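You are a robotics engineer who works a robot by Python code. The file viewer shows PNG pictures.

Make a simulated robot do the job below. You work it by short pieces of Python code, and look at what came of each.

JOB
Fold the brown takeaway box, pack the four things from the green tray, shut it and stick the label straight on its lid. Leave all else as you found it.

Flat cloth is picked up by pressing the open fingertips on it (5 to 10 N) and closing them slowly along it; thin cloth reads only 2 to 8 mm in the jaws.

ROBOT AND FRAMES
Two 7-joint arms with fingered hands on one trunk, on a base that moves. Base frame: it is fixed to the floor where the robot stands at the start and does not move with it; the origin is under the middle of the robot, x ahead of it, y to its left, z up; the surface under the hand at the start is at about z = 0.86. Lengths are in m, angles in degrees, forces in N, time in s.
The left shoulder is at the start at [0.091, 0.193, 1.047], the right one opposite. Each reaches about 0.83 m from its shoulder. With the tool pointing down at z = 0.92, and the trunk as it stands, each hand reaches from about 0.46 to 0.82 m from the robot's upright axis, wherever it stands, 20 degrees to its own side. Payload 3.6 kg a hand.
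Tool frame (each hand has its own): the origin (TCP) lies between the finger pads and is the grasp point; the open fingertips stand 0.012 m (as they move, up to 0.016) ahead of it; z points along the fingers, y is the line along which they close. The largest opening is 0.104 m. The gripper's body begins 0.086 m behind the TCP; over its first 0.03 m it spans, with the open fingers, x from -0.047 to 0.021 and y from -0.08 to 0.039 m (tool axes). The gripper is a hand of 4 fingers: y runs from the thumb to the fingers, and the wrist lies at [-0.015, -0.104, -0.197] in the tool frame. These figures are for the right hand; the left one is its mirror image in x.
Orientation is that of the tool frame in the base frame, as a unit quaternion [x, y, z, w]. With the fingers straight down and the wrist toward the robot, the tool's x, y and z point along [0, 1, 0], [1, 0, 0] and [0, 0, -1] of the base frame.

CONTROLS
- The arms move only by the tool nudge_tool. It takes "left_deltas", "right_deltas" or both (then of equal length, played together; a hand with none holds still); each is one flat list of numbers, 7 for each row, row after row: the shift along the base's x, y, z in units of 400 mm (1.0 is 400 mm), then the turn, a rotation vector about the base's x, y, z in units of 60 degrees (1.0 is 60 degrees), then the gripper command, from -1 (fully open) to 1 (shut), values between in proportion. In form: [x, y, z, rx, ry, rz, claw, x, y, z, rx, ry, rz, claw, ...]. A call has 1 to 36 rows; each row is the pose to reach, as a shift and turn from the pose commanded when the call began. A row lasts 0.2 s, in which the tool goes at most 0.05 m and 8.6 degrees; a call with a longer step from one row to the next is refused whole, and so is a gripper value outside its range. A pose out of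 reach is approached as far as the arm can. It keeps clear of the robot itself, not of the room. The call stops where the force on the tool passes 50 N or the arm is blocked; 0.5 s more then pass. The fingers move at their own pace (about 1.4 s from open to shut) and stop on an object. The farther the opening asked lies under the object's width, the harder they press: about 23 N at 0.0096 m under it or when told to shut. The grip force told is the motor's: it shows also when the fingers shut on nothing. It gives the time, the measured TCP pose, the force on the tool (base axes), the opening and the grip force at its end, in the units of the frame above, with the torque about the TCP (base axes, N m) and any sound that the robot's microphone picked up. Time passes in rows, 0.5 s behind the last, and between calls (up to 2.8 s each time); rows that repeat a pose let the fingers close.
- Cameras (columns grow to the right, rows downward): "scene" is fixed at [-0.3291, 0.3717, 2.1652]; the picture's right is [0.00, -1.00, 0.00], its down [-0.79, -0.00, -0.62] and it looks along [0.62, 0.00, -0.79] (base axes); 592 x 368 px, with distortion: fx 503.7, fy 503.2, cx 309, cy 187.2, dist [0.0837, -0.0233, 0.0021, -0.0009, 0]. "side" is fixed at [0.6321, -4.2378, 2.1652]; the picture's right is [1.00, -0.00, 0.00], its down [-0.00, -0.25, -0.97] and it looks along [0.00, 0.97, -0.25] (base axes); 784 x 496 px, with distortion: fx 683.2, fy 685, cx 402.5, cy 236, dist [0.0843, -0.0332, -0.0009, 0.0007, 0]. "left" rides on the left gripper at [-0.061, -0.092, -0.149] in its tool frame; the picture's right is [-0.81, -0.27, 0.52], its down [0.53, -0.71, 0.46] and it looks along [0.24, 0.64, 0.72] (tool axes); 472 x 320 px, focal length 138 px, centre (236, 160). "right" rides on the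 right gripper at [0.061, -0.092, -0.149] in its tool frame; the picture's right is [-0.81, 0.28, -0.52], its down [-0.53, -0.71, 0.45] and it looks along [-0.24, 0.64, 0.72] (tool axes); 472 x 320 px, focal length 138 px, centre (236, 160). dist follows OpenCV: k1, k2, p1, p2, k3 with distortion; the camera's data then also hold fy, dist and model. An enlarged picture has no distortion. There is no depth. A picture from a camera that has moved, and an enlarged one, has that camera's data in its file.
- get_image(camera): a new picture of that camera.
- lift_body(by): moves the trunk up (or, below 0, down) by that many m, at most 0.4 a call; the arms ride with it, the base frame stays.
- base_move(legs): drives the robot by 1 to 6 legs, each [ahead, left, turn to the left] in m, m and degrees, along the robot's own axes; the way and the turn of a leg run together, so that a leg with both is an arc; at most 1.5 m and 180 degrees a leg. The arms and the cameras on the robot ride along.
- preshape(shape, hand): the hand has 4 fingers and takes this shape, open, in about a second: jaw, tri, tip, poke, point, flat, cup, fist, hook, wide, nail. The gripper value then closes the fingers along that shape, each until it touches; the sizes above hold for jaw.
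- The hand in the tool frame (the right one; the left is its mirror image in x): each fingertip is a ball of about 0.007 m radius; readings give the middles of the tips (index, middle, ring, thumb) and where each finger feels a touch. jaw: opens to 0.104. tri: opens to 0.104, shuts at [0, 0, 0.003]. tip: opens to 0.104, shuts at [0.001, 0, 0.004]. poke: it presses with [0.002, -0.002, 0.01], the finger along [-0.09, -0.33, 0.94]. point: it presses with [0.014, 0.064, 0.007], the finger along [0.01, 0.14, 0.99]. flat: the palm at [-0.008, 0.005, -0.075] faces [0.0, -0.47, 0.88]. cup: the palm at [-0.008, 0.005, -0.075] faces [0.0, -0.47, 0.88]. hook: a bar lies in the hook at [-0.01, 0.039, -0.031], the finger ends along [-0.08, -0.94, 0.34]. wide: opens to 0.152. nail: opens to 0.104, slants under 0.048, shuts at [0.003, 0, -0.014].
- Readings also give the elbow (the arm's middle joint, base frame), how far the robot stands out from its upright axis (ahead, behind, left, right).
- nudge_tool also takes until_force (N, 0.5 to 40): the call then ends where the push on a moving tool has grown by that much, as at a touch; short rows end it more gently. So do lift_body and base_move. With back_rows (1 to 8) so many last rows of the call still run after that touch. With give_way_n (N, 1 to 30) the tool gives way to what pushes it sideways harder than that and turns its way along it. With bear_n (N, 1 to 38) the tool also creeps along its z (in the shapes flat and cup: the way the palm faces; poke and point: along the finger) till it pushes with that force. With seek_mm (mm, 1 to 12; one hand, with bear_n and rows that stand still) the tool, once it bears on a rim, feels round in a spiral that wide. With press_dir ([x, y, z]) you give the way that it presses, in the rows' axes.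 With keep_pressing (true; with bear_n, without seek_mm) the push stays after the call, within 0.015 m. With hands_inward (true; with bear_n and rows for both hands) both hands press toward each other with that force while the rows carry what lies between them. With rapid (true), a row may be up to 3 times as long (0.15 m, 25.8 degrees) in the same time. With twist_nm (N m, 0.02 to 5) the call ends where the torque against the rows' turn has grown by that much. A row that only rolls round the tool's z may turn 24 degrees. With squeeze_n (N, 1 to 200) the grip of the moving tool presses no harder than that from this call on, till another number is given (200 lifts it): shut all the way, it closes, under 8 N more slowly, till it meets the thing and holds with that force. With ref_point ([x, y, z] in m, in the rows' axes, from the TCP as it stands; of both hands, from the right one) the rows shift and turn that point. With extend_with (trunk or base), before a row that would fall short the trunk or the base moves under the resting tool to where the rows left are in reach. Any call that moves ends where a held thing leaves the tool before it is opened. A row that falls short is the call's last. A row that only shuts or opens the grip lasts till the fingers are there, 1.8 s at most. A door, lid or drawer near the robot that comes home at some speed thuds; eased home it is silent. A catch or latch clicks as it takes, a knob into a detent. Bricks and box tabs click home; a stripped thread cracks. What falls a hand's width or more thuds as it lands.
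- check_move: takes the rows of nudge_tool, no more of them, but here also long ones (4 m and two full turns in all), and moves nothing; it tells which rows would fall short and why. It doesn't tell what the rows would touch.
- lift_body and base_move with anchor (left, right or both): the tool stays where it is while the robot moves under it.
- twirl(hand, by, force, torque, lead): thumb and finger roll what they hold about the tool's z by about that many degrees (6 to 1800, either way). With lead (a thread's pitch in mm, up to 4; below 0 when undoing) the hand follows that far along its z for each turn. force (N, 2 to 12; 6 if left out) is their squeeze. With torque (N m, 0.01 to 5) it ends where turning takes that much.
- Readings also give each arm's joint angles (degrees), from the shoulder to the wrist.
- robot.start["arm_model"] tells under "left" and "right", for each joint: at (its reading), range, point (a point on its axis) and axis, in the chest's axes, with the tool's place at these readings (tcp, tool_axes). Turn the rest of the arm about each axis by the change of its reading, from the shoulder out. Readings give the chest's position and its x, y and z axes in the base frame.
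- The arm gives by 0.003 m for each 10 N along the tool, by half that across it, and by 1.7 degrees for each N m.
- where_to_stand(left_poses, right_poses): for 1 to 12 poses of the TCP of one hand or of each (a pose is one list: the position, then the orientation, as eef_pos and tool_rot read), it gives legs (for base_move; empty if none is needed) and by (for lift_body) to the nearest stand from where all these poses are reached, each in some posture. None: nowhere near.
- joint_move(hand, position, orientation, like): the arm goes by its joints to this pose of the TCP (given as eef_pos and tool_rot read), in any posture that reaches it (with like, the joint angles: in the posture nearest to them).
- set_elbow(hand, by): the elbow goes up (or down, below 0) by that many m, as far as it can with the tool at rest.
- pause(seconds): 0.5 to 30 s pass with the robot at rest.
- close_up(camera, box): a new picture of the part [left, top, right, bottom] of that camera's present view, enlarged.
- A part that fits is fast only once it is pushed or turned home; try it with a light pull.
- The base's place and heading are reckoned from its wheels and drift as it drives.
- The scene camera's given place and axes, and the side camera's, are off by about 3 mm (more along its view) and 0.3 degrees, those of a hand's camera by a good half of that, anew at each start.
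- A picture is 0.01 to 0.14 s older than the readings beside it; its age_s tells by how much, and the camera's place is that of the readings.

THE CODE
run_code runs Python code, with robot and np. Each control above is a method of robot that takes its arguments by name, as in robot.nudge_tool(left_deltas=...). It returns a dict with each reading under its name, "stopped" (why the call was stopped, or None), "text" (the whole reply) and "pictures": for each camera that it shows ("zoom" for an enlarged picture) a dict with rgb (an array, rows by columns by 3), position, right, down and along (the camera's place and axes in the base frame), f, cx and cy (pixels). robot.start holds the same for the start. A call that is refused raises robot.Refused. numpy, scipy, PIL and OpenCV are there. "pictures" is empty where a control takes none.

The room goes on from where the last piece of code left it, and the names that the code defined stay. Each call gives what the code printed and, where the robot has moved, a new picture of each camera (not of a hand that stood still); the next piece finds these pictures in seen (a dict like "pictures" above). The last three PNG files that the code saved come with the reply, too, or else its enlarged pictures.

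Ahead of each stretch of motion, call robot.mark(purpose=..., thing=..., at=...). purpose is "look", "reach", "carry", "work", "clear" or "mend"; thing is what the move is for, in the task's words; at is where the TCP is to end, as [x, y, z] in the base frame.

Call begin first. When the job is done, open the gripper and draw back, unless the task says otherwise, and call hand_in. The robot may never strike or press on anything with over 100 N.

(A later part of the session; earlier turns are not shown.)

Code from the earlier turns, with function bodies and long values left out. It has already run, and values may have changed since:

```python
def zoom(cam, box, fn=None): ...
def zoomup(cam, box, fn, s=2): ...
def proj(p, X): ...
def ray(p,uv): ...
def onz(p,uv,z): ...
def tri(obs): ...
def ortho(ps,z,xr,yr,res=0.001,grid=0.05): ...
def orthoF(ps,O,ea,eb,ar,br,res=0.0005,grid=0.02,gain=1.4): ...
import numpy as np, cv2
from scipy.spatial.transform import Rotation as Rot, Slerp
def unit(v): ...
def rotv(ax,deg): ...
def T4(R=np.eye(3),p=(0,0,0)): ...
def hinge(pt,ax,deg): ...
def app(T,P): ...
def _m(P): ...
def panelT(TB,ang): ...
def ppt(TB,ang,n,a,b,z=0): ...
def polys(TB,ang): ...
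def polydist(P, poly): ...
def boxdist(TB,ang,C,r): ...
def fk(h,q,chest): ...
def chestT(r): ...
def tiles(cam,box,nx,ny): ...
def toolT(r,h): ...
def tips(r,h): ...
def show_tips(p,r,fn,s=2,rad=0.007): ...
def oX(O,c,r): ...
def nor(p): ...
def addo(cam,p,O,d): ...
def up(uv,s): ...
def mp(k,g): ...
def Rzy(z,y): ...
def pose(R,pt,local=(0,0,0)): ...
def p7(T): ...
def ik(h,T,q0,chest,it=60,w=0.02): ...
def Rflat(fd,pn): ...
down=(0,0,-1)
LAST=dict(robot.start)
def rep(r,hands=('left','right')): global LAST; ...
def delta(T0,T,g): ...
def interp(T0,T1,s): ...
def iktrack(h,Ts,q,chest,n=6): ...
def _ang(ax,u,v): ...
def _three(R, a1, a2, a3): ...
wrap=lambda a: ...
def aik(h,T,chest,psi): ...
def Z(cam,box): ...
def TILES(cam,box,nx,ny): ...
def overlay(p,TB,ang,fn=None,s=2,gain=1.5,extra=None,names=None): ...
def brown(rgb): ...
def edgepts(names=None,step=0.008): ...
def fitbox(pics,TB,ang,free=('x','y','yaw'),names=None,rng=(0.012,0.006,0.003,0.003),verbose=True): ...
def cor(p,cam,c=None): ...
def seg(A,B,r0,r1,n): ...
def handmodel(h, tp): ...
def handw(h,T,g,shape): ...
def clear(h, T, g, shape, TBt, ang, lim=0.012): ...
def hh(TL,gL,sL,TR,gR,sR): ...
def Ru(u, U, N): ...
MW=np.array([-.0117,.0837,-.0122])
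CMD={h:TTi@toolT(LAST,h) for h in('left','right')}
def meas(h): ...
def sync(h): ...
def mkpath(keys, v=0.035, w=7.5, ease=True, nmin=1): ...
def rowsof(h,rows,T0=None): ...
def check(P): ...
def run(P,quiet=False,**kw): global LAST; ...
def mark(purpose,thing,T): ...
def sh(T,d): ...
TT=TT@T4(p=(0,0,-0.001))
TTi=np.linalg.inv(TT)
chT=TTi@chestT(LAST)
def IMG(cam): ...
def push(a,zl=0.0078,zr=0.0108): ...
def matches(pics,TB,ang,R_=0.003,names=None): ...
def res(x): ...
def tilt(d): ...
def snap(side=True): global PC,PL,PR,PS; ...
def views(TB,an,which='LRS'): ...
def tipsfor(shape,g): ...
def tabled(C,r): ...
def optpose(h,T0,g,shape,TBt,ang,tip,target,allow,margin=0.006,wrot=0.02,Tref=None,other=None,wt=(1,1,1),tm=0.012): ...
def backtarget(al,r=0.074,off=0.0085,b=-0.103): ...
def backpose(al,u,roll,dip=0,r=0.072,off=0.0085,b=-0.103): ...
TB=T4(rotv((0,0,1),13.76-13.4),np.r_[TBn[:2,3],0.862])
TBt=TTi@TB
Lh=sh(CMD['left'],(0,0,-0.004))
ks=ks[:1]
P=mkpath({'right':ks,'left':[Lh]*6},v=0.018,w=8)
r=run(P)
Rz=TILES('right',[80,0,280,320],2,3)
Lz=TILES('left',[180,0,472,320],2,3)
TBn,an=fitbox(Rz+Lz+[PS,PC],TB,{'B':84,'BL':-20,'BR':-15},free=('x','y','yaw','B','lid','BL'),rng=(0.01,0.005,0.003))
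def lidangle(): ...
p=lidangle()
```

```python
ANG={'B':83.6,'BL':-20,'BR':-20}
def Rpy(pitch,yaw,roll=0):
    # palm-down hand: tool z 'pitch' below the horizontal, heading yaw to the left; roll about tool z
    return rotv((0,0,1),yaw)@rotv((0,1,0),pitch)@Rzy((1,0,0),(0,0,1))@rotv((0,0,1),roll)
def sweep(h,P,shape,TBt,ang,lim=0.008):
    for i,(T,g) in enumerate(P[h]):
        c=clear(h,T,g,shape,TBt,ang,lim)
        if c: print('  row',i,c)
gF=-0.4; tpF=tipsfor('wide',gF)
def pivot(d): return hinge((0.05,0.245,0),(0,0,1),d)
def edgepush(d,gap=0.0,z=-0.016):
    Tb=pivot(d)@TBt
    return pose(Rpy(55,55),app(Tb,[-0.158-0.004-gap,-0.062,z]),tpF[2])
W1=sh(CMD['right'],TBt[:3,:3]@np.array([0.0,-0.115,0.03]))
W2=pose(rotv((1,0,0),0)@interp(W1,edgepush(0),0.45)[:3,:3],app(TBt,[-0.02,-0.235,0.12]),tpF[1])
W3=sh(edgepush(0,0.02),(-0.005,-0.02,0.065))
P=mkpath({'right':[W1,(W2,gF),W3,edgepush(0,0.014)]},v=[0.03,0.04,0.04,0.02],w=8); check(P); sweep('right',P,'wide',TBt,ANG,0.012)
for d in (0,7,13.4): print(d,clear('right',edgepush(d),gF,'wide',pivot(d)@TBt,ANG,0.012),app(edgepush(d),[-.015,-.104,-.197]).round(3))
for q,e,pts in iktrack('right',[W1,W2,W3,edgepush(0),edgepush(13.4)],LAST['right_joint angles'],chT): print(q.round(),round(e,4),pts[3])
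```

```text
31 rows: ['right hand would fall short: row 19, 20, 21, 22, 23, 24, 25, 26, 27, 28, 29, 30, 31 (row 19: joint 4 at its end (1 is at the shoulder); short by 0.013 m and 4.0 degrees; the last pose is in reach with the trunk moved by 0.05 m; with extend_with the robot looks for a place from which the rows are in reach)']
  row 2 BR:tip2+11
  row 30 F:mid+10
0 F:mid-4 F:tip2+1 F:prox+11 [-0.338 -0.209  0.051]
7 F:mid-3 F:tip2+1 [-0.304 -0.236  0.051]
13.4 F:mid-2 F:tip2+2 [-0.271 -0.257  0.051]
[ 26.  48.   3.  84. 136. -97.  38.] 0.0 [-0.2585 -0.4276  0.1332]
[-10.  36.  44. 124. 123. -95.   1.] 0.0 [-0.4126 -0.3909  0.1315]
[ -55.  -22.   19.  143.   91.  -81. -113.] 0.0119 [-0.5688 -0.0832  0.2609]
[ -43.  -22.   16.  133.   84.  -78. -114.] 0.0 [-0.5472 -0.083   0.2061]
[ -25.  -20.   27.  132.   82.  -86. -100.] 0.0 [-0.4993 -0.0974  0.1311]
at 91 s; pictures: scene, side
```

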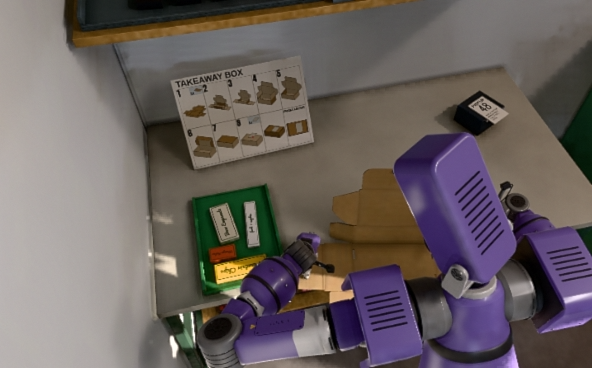

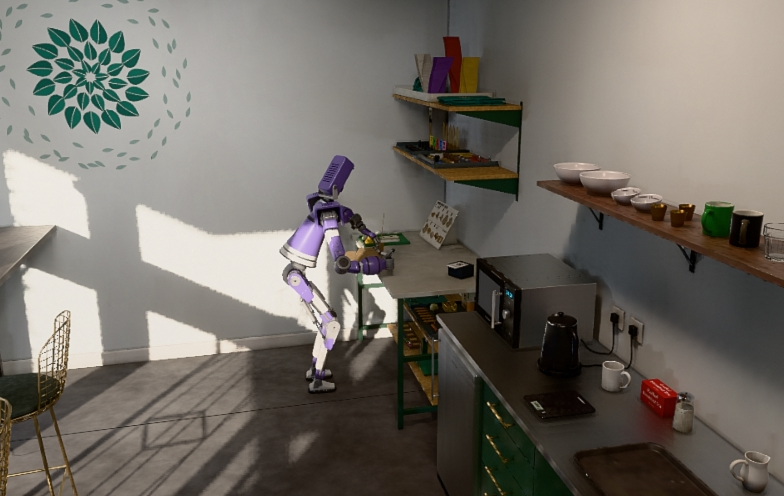

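```python
def edgepush(d,gap=0.0,z=-0.013):
    Tb=pivot(d)@TBt
    return pose(Rpy(66,80),app(Tb,[-0.1545-0.008-gap,-0.142,z]),tpF[2])
W1=sh(CMD['right'],TBt[:3,:3]@np.array([0.0,-0.11,0.025]))
W2=pose(interp(W1,edgepush(0),0.5)[:3,:3],app(TBt,[-0.04,-0.23,0.085]),tpF[1])
W3=sh(edgepush(0,0.018),(0,-0.02,0.04))
P=mkpath({'right':[W1,(W2,gF),W3,edgepush(0,0.012)]},v=[0.03,0.04,0.04,0.02],w=8); sweep('right',P,'wide',TBt,ANG,0.012)
Pp=[(edgepush(d),gF) for d in (0,2,4,6,8,10,12,13.4)]
check({'right':P['right']+Pp})
for d in (0,7,13.4): print(d,clear('right',edgepush(d),gF,'wide',pivot(d)@TBt,ANG,0.012),app(edgepush(d),[-.015,-.104,-.197]).round(3))
for q,e,pts in iktrack('right',[W1,W2,W3,edgepush(0),edgepush(13.4)],LAST['right_joint angles'],chT): print(q.round(),round(e,4),pts[3])
```

```text
row 2 BR:tip2+10
  row 3 BR:tip2+11
  row 28 FR:mid+9 FR:tip2+11
37 rows: ['every row is in reach']
0 FR:mid-2 FR:tip2+0 [-0.257 -0.316  0.1  ]
7 FR:mid-2 FR:tip2+0 [-0.214 -0.345  0.1  ]
13.4 FR:mid-1 FR:tip2+1 [-0.172 -0.366  0.1  ]
[ 26.  47.   2.  84. 135. -96.  37.] 0.0 [-0.2575 -0.425   0.1304]
[  -4.   40.   32.  116.  121. -103.  -15.] 0.0 [-0.3803 -0.4033  0.1266]
[ -32.   -0.   39.  143.   92. -102.  -94.] 0.0041 [-0.5355 -0.2074  0.1502]
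[ -27.   -2.   31.  138.   83. -101.  -97.] 0.0 [-0.5185 -0.1952  0.1293]
[ -10.   10.   32.  128.   88. -103.  -85.] 0.0 [-0.4408 -0.2612  0.0757]
at 91 s; pictures: scene, side
```

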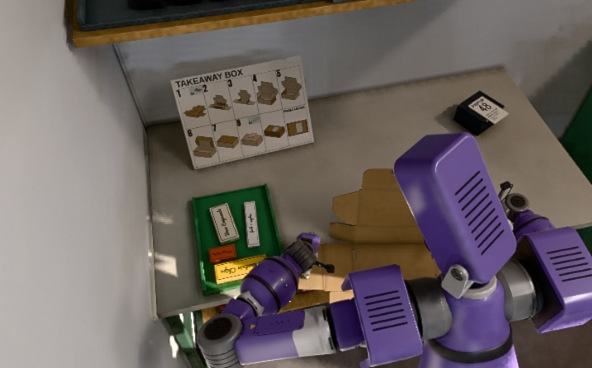

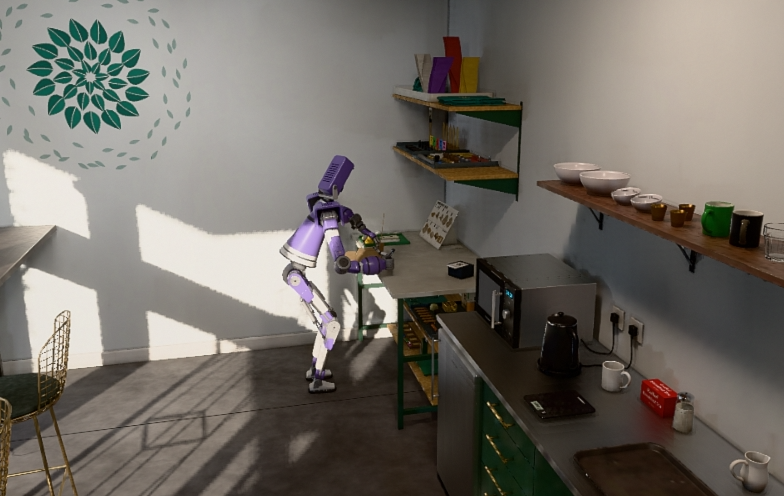

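```python
Ll=sh(CMD['left'],(0,0,0.0075))
P=mkpath({'right':[W1,(W2,gF),W3,edgepush(0,0.012)],'left':[CMD['left'],CMD['left'],Ll,Ll]},v=[0.03,0.04,0.04,0.02],w=8)
mark('mend','box blank: push it back square onto the table',edgepush(13.4))
r=run(P); print((app(np.linalg.inv(TB),tips(r,'right'))*1e3).round(1))
snap(); views(TB,ANG)
```

```text
t 96.0 stopped: None
right T-pos [-251.9 -177.6   25.7] F [-0.3 -0.  -0.8] w 0.1061 gf 0.2 q [-34.9, 12.9, 39.4, 143.4, 101.1, -93.9, -83.5] elb [-537. -277.  171.]
left T-pos [ 55.3 240.3  12.4] F [-0.3  0.3 10.1] w 0.08 gf 0.1 q [40.1, 79.8, -40.7, 132.3, 41.7, -46.5, 38.9] elb [-239.  493.  276.]
  | left_touch: [-, [0.0091, 0.0481, 0.0117], -, [0.0001, -0.0555, 0.0104]]
  | right hand out of reach, approached as far as the arm can: row 24 (row 24: joint 4 at its end (1 is at the shoulder); short by 0.008 m and 2.0 degrees)
  | left joints allow a turn about the tool's z of: [210.0, -70.0]
  | right joints allow a turn about the tool's z of: [0.0, -50.0]
  err right [  1.3 -39.5  63.2] [ 1.6  5.5 -1.3]
  err left [1.7 0.6 5.3] [ 0.2 -0.2 -0.7]
[[-194.3 -181.    48.3]
 [-177.3 -179.4   45.8]
 [-160.5 -179.7   47.5]
 [-189.5 -291.8   -1.4]]
at 96 s; pictures: scene, right, side, a.png, b.png, c.png
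```

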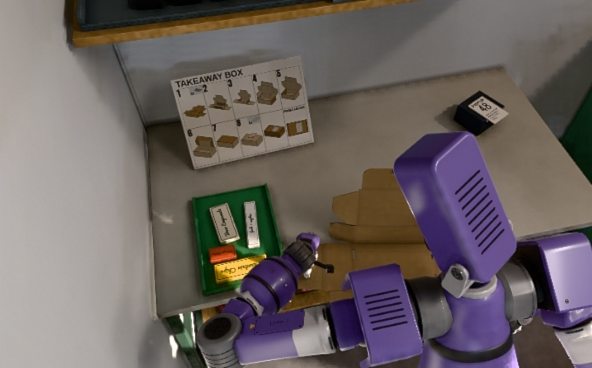

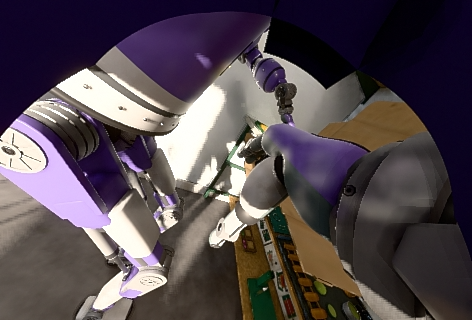

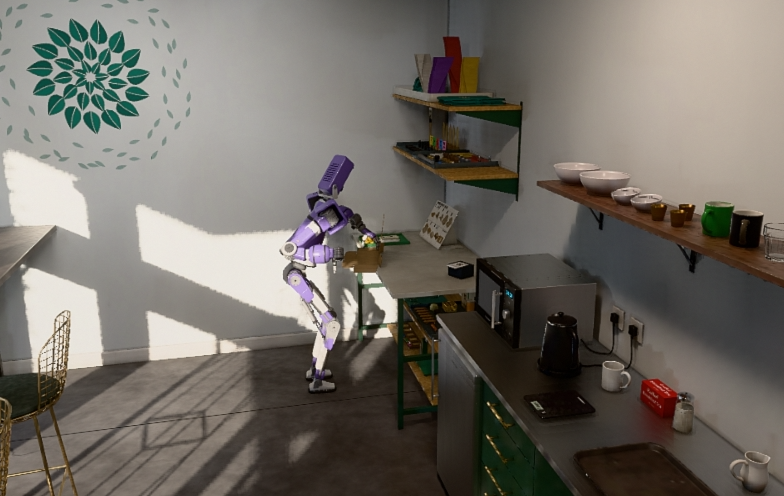

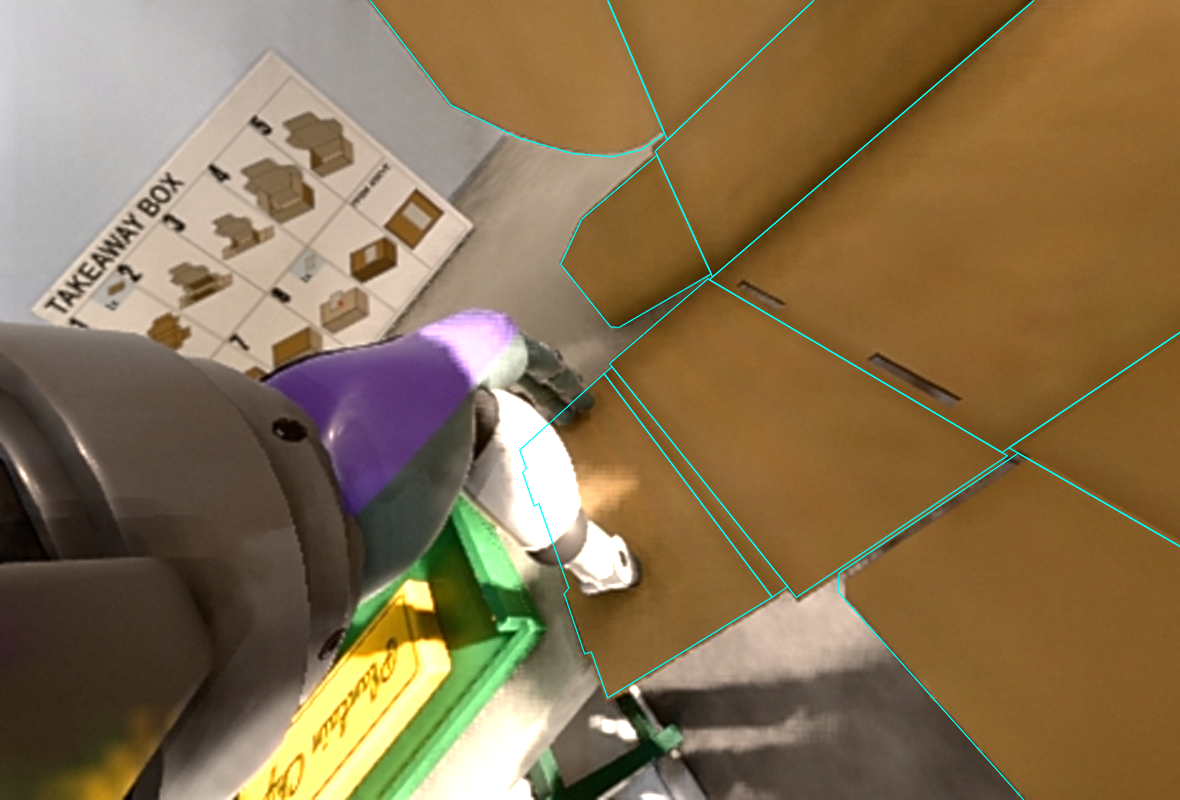

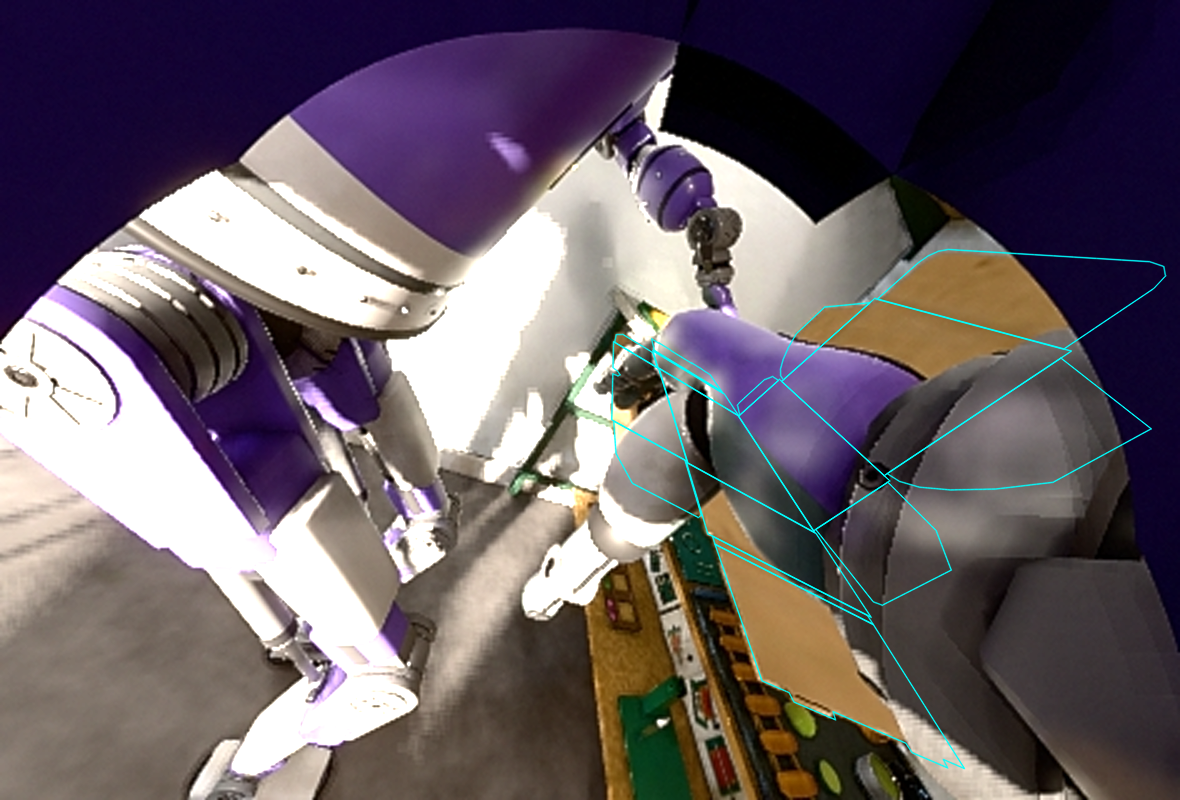

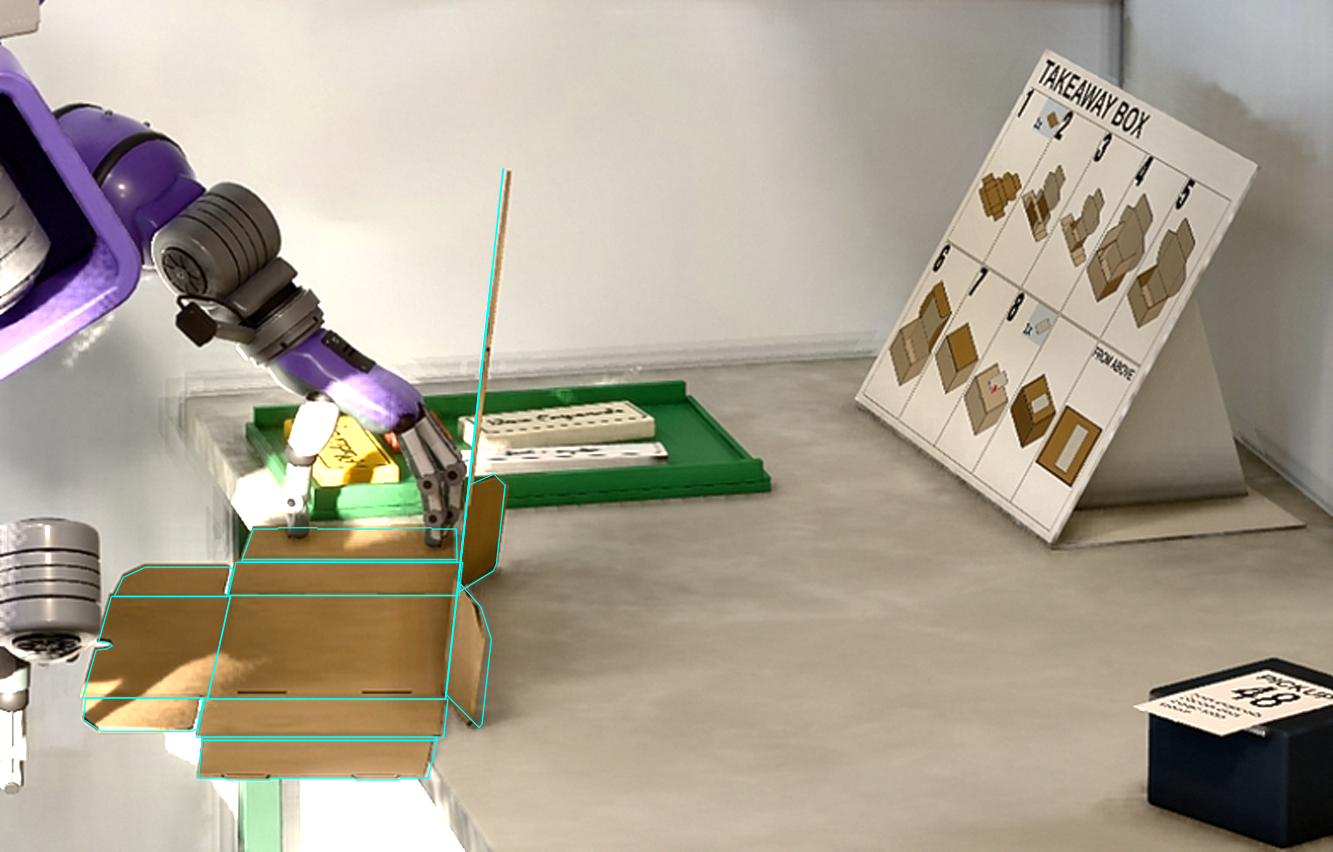

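```python
_run0=run
def run(P,quiet=False,**kw):
    r=_run0(P,quiet,**kw)
    if 'out of reach' in r['text']:
        for h in P:
            if h+' hand out of reach' in r['text']: sync(h); print('  synced',h)
    return r
sync('right')
def edgepush(d,gap=0.0,z=-0.013):
    Tb=pivot(d)@TBt
    return pose(Rpy(66,82),app(Tb,[-0.1535-0.008-gap,-0.155,z]),tpF[2])
P=mkpath({'right':[edgepush(0,0.009,0.014),edgepush(0,0.008),edgepush(1),edgepush(5),edgepush(9),edgepush(13.2)]},v=[0.02,0.015,0.01,0.016,0.016,0.016]); check(P); sweep('right',{'right':P['right'][:5]},'wide',TBt,ANG,0.006)
r=run(P)
snap(); Lz=TILES('left',[180,0,472,320],2,3)
TBn,an=fitbox(Lz+[PS,PC],TT@pivot(13.2)@TBt,ANG,free=('x','y','yaw','B'),rng=(0.015,0.01,0.005,0.003)); print(an,(TTi@TBn).round(4))
views(TBn,an,'LCS')
```

```text
13 rows: ['every row is in reach']
  row 4 FR:mid+4
t 99.0 stopped: None
right T-pos [-153.9 -204.9  -37. ] F [-0.3 -0.   0.1] w 0.1062 gf 0.1 q [-15.1, 25.1, 26.2, 125.2, 96.0, -89.1, -86.8] elb [-447. -337.  116.]
  | left_touch: [-, [0.0083, 0.0478, 0.011], -, [-0.0047, -0.0534, 0.0098]]
  | right_touch: [-, -, [-0.0353, 0.0622, -0.0153], -]
  | right joints allow a turn about the tool's z of: [70.0, -140.0]
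  err right [ 1.3 -0.5  0.5] [-0.2  0.1  0.3]
n 339 med 0.71 {'x': np.float64(-0.51), 'y': np.float64(5.2), 'yaw': np.float64(-0.18), 'B': np.float64(-2.22)} {np.str_('lR'): 18, np.str_('B'): 10, np.str_('BL'): 49, np.str_('sL'): 10, np.str_('BR'): 21, np.str_('FL'): 7, np.str_('lid'): 10, np.str_('base'): 23, np.str_('lF'): 56, np.str_('lL'): 55, np.str_('F'): 5, np.str_('iL'): 17, np.str_('FR'): 3, np.str_('iR'): 21, np.str_('oR'): 3, np.str_('oL'): 31}
{'B': np.float64(81.38375923825646), 'BL': -20, 'BR': -20} [[ 1.      0.0073  0.      0.0418]
 [-0.0073  1.      0.      0.0053]
 [ 0.      0.      1.      0.001 ]
 [ 0.      0.      0.      1.    ]]
at 99 s; pictures: scene, right, side, a.png, b.png, c.png
```

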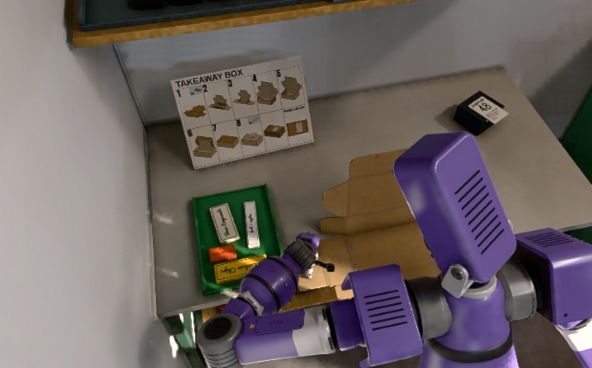

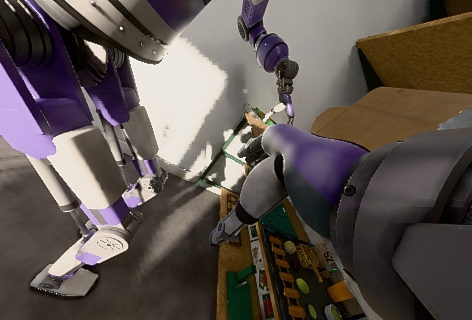

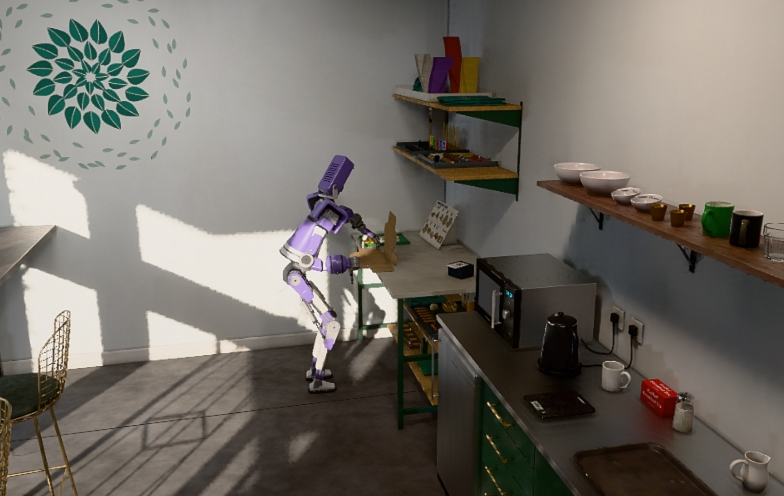

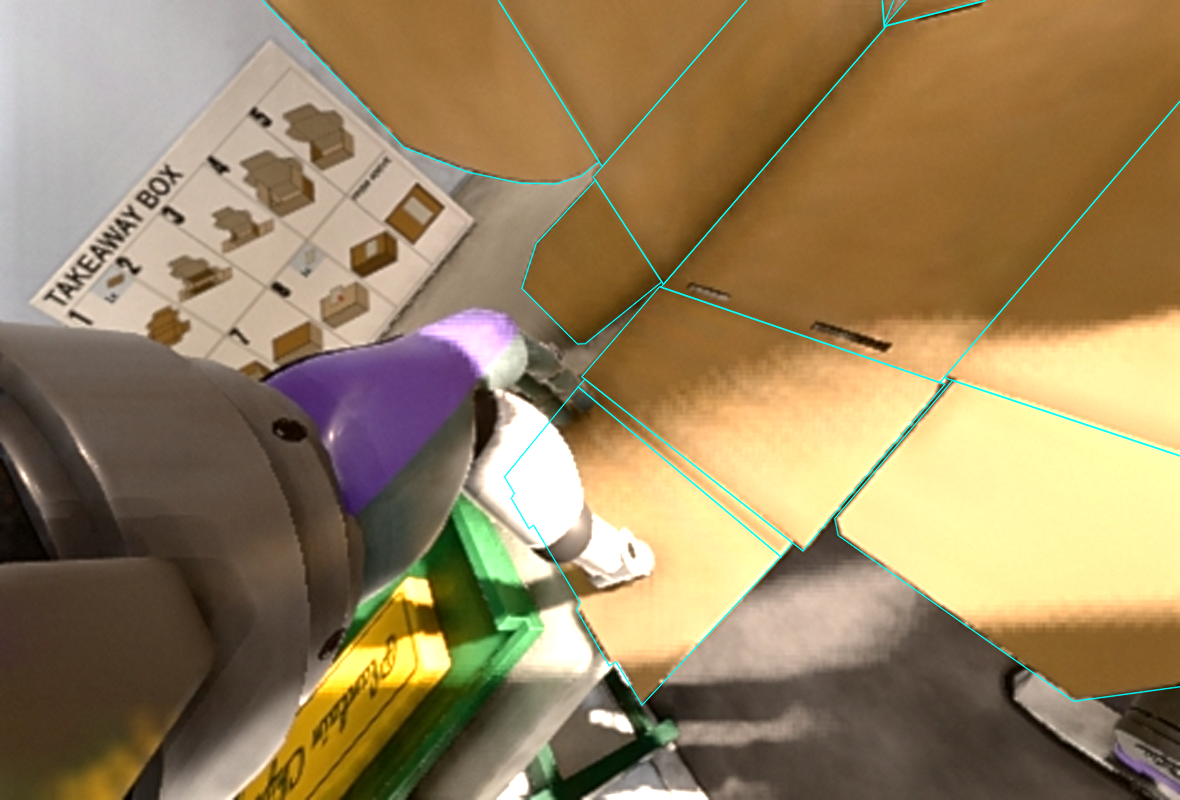

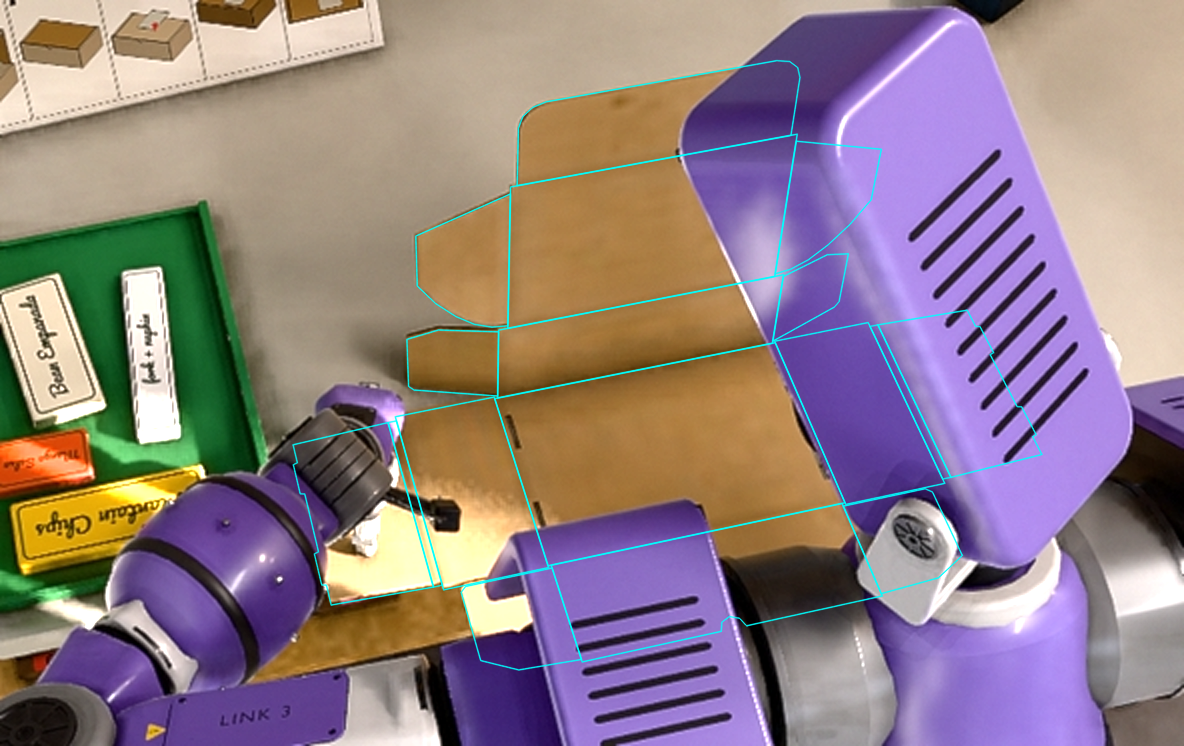

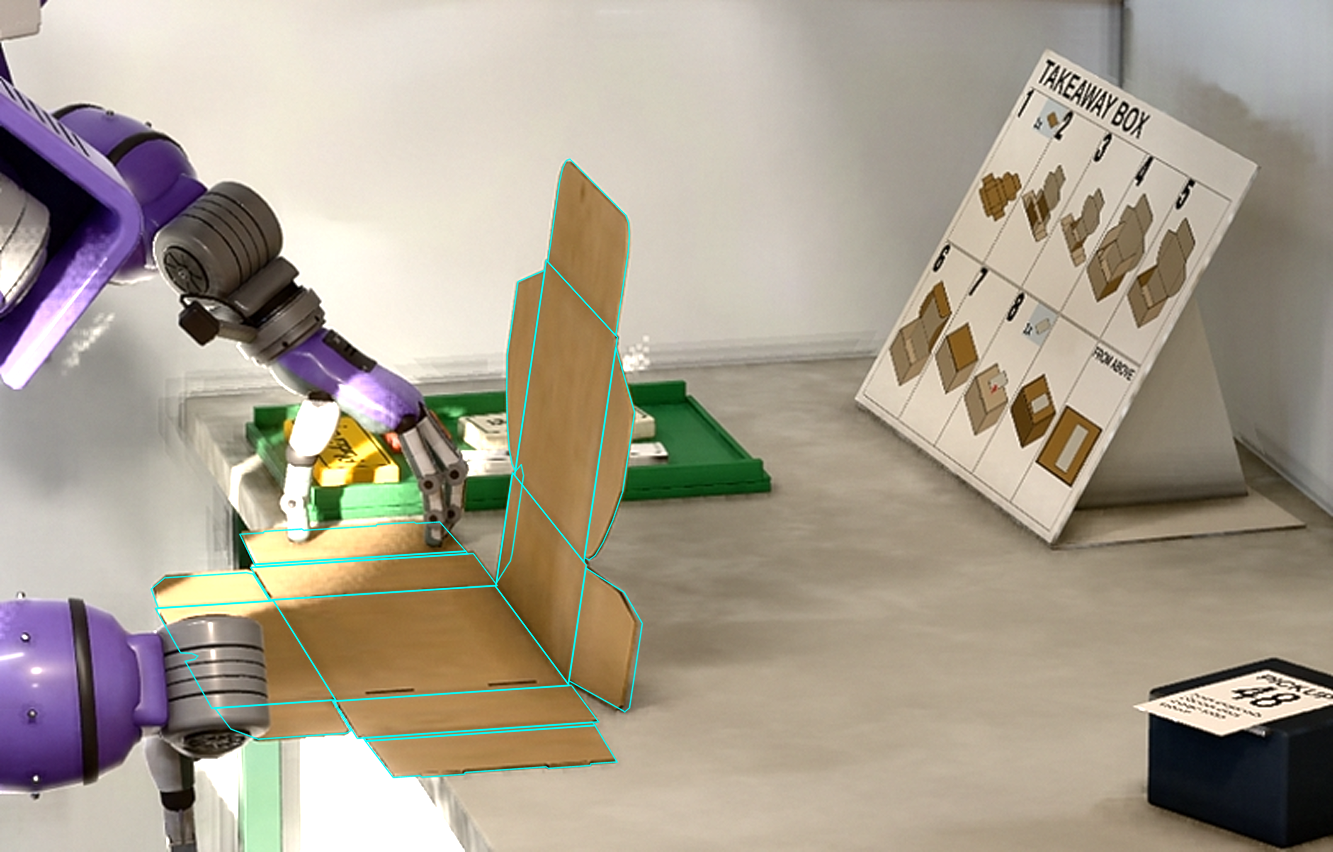

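```python
TB=TBn; TBt=TTi@TB; ANG['B']=81.4
gH2=-0.6; tpL=tipsfor('jaw',gH2)*[-1,1,1]
RH2=rotv((1,0,0),0.9)@Rzy(down,(0,-1,0))
L_base=pose(RH2,app(TBt,[0.030,-0.010,0.0083]),tpL[1]); print((app(np.linalg.inv(TBt)@L_base,tpL)*1e3).round(1))
print(clear('left',L_base,gH2,'jaw',TBt,dict(ANG,F=148),0.015))
oth=handw('left',L_base,gH2,'jaw')
def ftarget(al,r,off=0.0085,b=-0.052): return app(panelT(TBt,{'F':al})['F'],[-0.077-r,b,-off])
KF={}
for al,pi,r_ in ((0,26,0.062),(20,27,0.062),(45,32,0.062),(70,38,0.062),(95,46,0.062),(120,55,0.062),(138,62,0.062),(150,66,0.062)):
    tg=ftarget(al,r_); T0=pose(Rpy(pi,52),tg,tpF[2])
    T=optpose('right',T0,gF,'wide',TBt,dict(ANG,F=al),2,tg,['F'],margin=0.002,other=oth,wrot=0.03); KF[al]=T
    print(al,clear('right',T,gF,'wide',TBt,dict(ANG,F=al),0.008),'wr',app(T,[-.015,-.104,-.197]).round(3),((app(T,tpF[2])-tg)*1e3).round(1),np.degrees(Rot.from_matrix(T[:3,:3]@T0[:3,:3].T).as_rotvec()).round(),hh(L_base,gH2,'jaw',T,gF,'wide'))
for q,e,pts in iktrack('right',list(KF.values()),LAST['right_joint angles'],chT): print(q.round(),round(e,4),pts[3])
```

```text
[[ 13.  -10.1   8.8]
 [ 30.  -10.    8.3]
 [ 47.   -9.9  12.3]
 [ 18.3  87.7  11.8]]
base:tip1+0 base:tip0+1 TABLE:tip1+2 base:tht+4 base:tip2+4 F:mid+9 F:prox+11 F:thm+15
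0 F:tip2-7 F:mid-6 F:tip1-6 F:tip0+3 F:prox+7 wr [-0.266 -0.238 -0.018] [-0.   0.   0.7] [-8.  8. -0.] 143(mid,tip2)
20 F:mid-3 F:tip2+0 F:prox+4 F:tip1+4 wr [-0.258 -0.207 -0.102] [-0.5  0.  -1. ] [  9. -10.  -4.] 139(mid,tip2)
45 F:mid-2 F:tip2+0 F:prox+7 wr [-0.258 -0.225 -0.022] [-0.4  0.  -0.4] [ 3. -5. -3.] 127(mid,tip2)
70 F:mid+1 F:tip2+1 wr [-0.234 -0.237  0.044] [-0.1  0.  -0. ] [ 0. -1. -1.] 106(prox,tip2)
95 F:tip2+1 F:mid+5 wr [-0.205 -0.238  0.09 ] [0. 0. 0.] [0. 0. 0.] 82(prox,tip2)
120 F:tip2+1 wr [-0.174 -0.233  0.125] [-0.  0.  0.] [0. 0. 0.] 58(prox,tip2)
138 F:tip2+1 F:tip1+6 wr [-0.151 -0.225  0.145] [ 0. -0.  0.] [0. 0. 0.] 45(prox,tip2)
150 F:tip2+1 F:tip1+4 wr [-0.138 -0.22   0.152] [0. 0. 0.] [0. 0. 0.] 38(mid,tip2)
[ -25.  -10.   16.  117.  103.  -74. -112.] 0.0001 [-0.5036 -0.1464  0.119 ]
[ -15.  -13.   15.   96.  122.  -88. -133.] 0.0 [-0.4622 -0.131   0.0882]
[ -23.  -12.   15.  117.  112.  -76. -119.] 0.0 [-0.4961 -0.1337  0.1149]
[ -24.   -9.   14.  131.   98.  -69. -100.] 0.0 [-0.5012 -0.1506  0.1158]
[-20.  -6.  14. 139.  84. -67. -82.] 0.0 [-0.4856 -0.1661  0.0996]
[-12.  -4.  12. 143.  68. -71. -65.] 0.002 [-0.4539 -0.1772  0.0755]
[ -6.  -3.   9. 143.  57. -76. -56.] 0.011 [-0.4243 -0.1829  0.0587]
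[ -3.  -2.   7. 143.  52. -79. -52.] 0.0083 [-0.4067 -0.1851  0.0507]
at 99 s; pictures: none, as the robot has not moved
```

```python
KF={}
for al,pi,ya,r_,of in ((0,13,52,0.066,0.0125),(20,15,52,0.065,0.0105),(45,23,54,0.064,0.0095),(70,30,58,0.063,0.0085),(95,37,61,0.062,0.0085),(120,44,63,0.062,0.0085),(138,49,64,0.062,0.0085),(150,52,64,0.062,0.0085)):
    tg=ftarget(al,r_,of); T=pose(Rpy(pi,ya),tg,tpF[2]); KF[al]=T
    print(al,clear('right',T,gF,'wide',TBt,dict(ANG,F=al),0.008),'wr',app(T,[-.015,-.104,-.197]).round(3),hh(L_base,gH2,'jaw',T,gF,'wide'))
A1=sh(CMD['right'],(-0.022,0.01,-0.008)); A2=sh(KF[0],(-0.03,-0.02,-0.018)); A3=sh(KF[0],(0,0,-0.008))
Lup=sh(meas('left'),(0,0,0.02)); Lmid=sh(interp(meas('left'),L_base,0.6),(-0.02,0,0.025))
Pa=mkpath({'right':[A1,interp(A1,A2,0.6),A2,A3],'left':[Lup,(Lmid,gH2),sh(L_base,(0,0,0.018)),sh(L_base,(0,0,0.002))]},v=[0.02,0.035,0.035,0.014],w=8)
sweep('right',Pa,'wide',TBt,ANG,0.006); sweep('left',Pa,'jaw',TBt,ANG,0.008)
check(Pa); check({'right':Pa['right'][::2]+[(T,gF) for T in KF.values()]})
```

```text
0 F:mid-4 F:prox+0 F:tip1+1 F:tip2+1 wr [-0.252 -0.217 -0.127] 147(mid,tip2)
20 F:mid-3 F:tip2+0 F:prox+3 F:tip1+4 wr [-0.253 -0.22  -0.095] 142(mid,tip2)
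45 F:mid-1 F:tip2+1 F:prox+6 wr [-0.242 -0.236 -0.035] 128(mid,tip2)
70 F:tip2+0 F:mid+1 wr [-0.21  -0.253  0.013] 107(prox,tip2)
95 F:tip2+1 F:mid+5 wr [-0.174 -0.263  0.05 ] 82(prox,tip2)
120 F:tip2+1 wr [-0.139 -0.268  0.077] 58(prox,tip2)
138 F:tip2+1 F:tip1+8 wr [-0.117 -0.268  0.089] 45(prox,tip2)
150 F:tip2+1 F:tip1+5 wr [-0.107 -0.266  0.093] 38(mid,tip2)
  row 0 FR:mid+5
  row 16 F:mid+4 F:prox+5
  row 0 iL:tht+3 iL:tip0+3 iL:tip1+3 sL:tip0+4 TABLE:tip1+5 iL:tip2+7 oL:tip0+7
  row 15 base:tip1+5 base:tip0+6 TABLE:tip1+7
  row 16 base:tip1+2 base:tip0+3 TABLE:tip1+4 base:tht+6 base:tip2+6
17 rows: ['every row is in reach']
17 rows: ['every row is in reach']
at 99 s; pictures: scene, side
```

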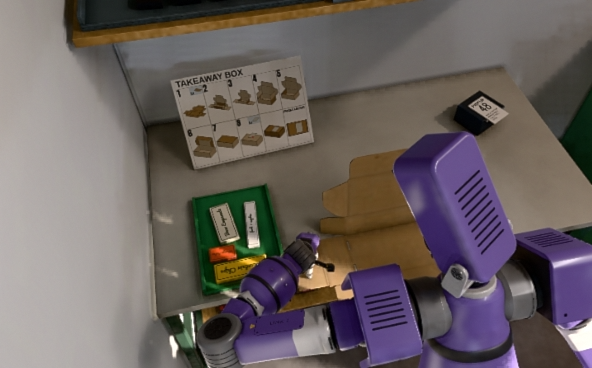

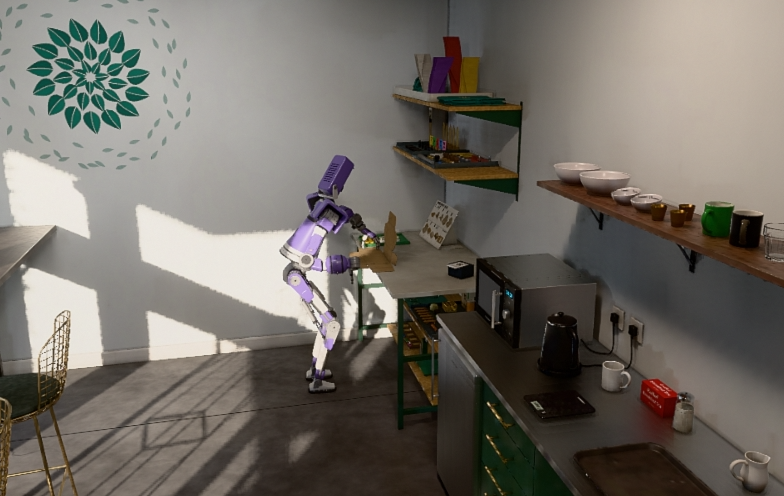

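```python
RH2=rotv((1,0,0),-0.6)@Rzy(down,(0,-1,0))
L_base=pose(RH2,app(TBt,[0.030,-0.010,0.0083]),tpL[1])
Lmid=sh(interp(meas('left'),L_base,0.6),(-0.02,0,0.025))
Pa=mkpath({'right':[A1,interp(A1,A2,0.6),A2,A3,A3],'left':[Lup,(Lmid,gH2),sh(L_base,(0,0,0.018)),sh(L_base,(0,0,0.002)),sh(L_base,(0,0,-0.010))]},v=[0.02,0.035,0.035,0.012,0.005],w=8)
mark('reach','front wall of the box',KF[0])
r=run(Pa); print(r['left_ft_torque'],(app(np.linalg.inv(TB),tips(r,'left'))*1e3).round(1),(app(np.linalg.inv(TB),tips(r,'right'))*1e3).round(1))
snap(); views(TB,ANG)
```

```text
t 103.5 stopped: None
right T-pos [-130.8  -38.3  -80. ] F [ 0.1  1.4 -0.2] w 0.1062 gf 0.2 q [-11.6, 1.1, 2.9, 86.3, 133.2, -82.8, -140.2] elb [-450. -200.   72.]
left T-pos [60.9 43.4 12. ] F [-2.5  0.5 18.8] w 0.0814 gf 0.1 q [68.5, 41.7, -56.1, 112.2, 78.9, -68.8, -34.5] elb [-96. 377. 168.]
  | left_touch: [-, [0.0084, 0.0488, 0.0104], -, [-0.0043, -0.0559, 0.01]]
  | left joints allow a turn about the tool's z of: [170.0, -110.0]
  | right joints allow a turn about the tool's z of: [30.0, -60.0]
  err right [ 0.6  0.  -1.6] [-0.3  0.2 -0.2]
  err left [ 0.2 -0.7  7.7] [-0.  -0.5 -0.2]
[0.03, 0.04, -0.02] [[ 13.1  -9.9   7.9]
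 [ 29.4  -9.7   9.1]
 [ 45.8 -10.2  12.2]
 [ 18.   88.3   7.3]] [[-167.2  -28.8  -23.1]
 [-152.8  -38.3  -22.9]
 [-142.6  -51.   -21.8]
 [-180.7  -55.1 -140.9]]
at 103 s; pictures: scene, right, left, side, a.png, b.png, c.png
```

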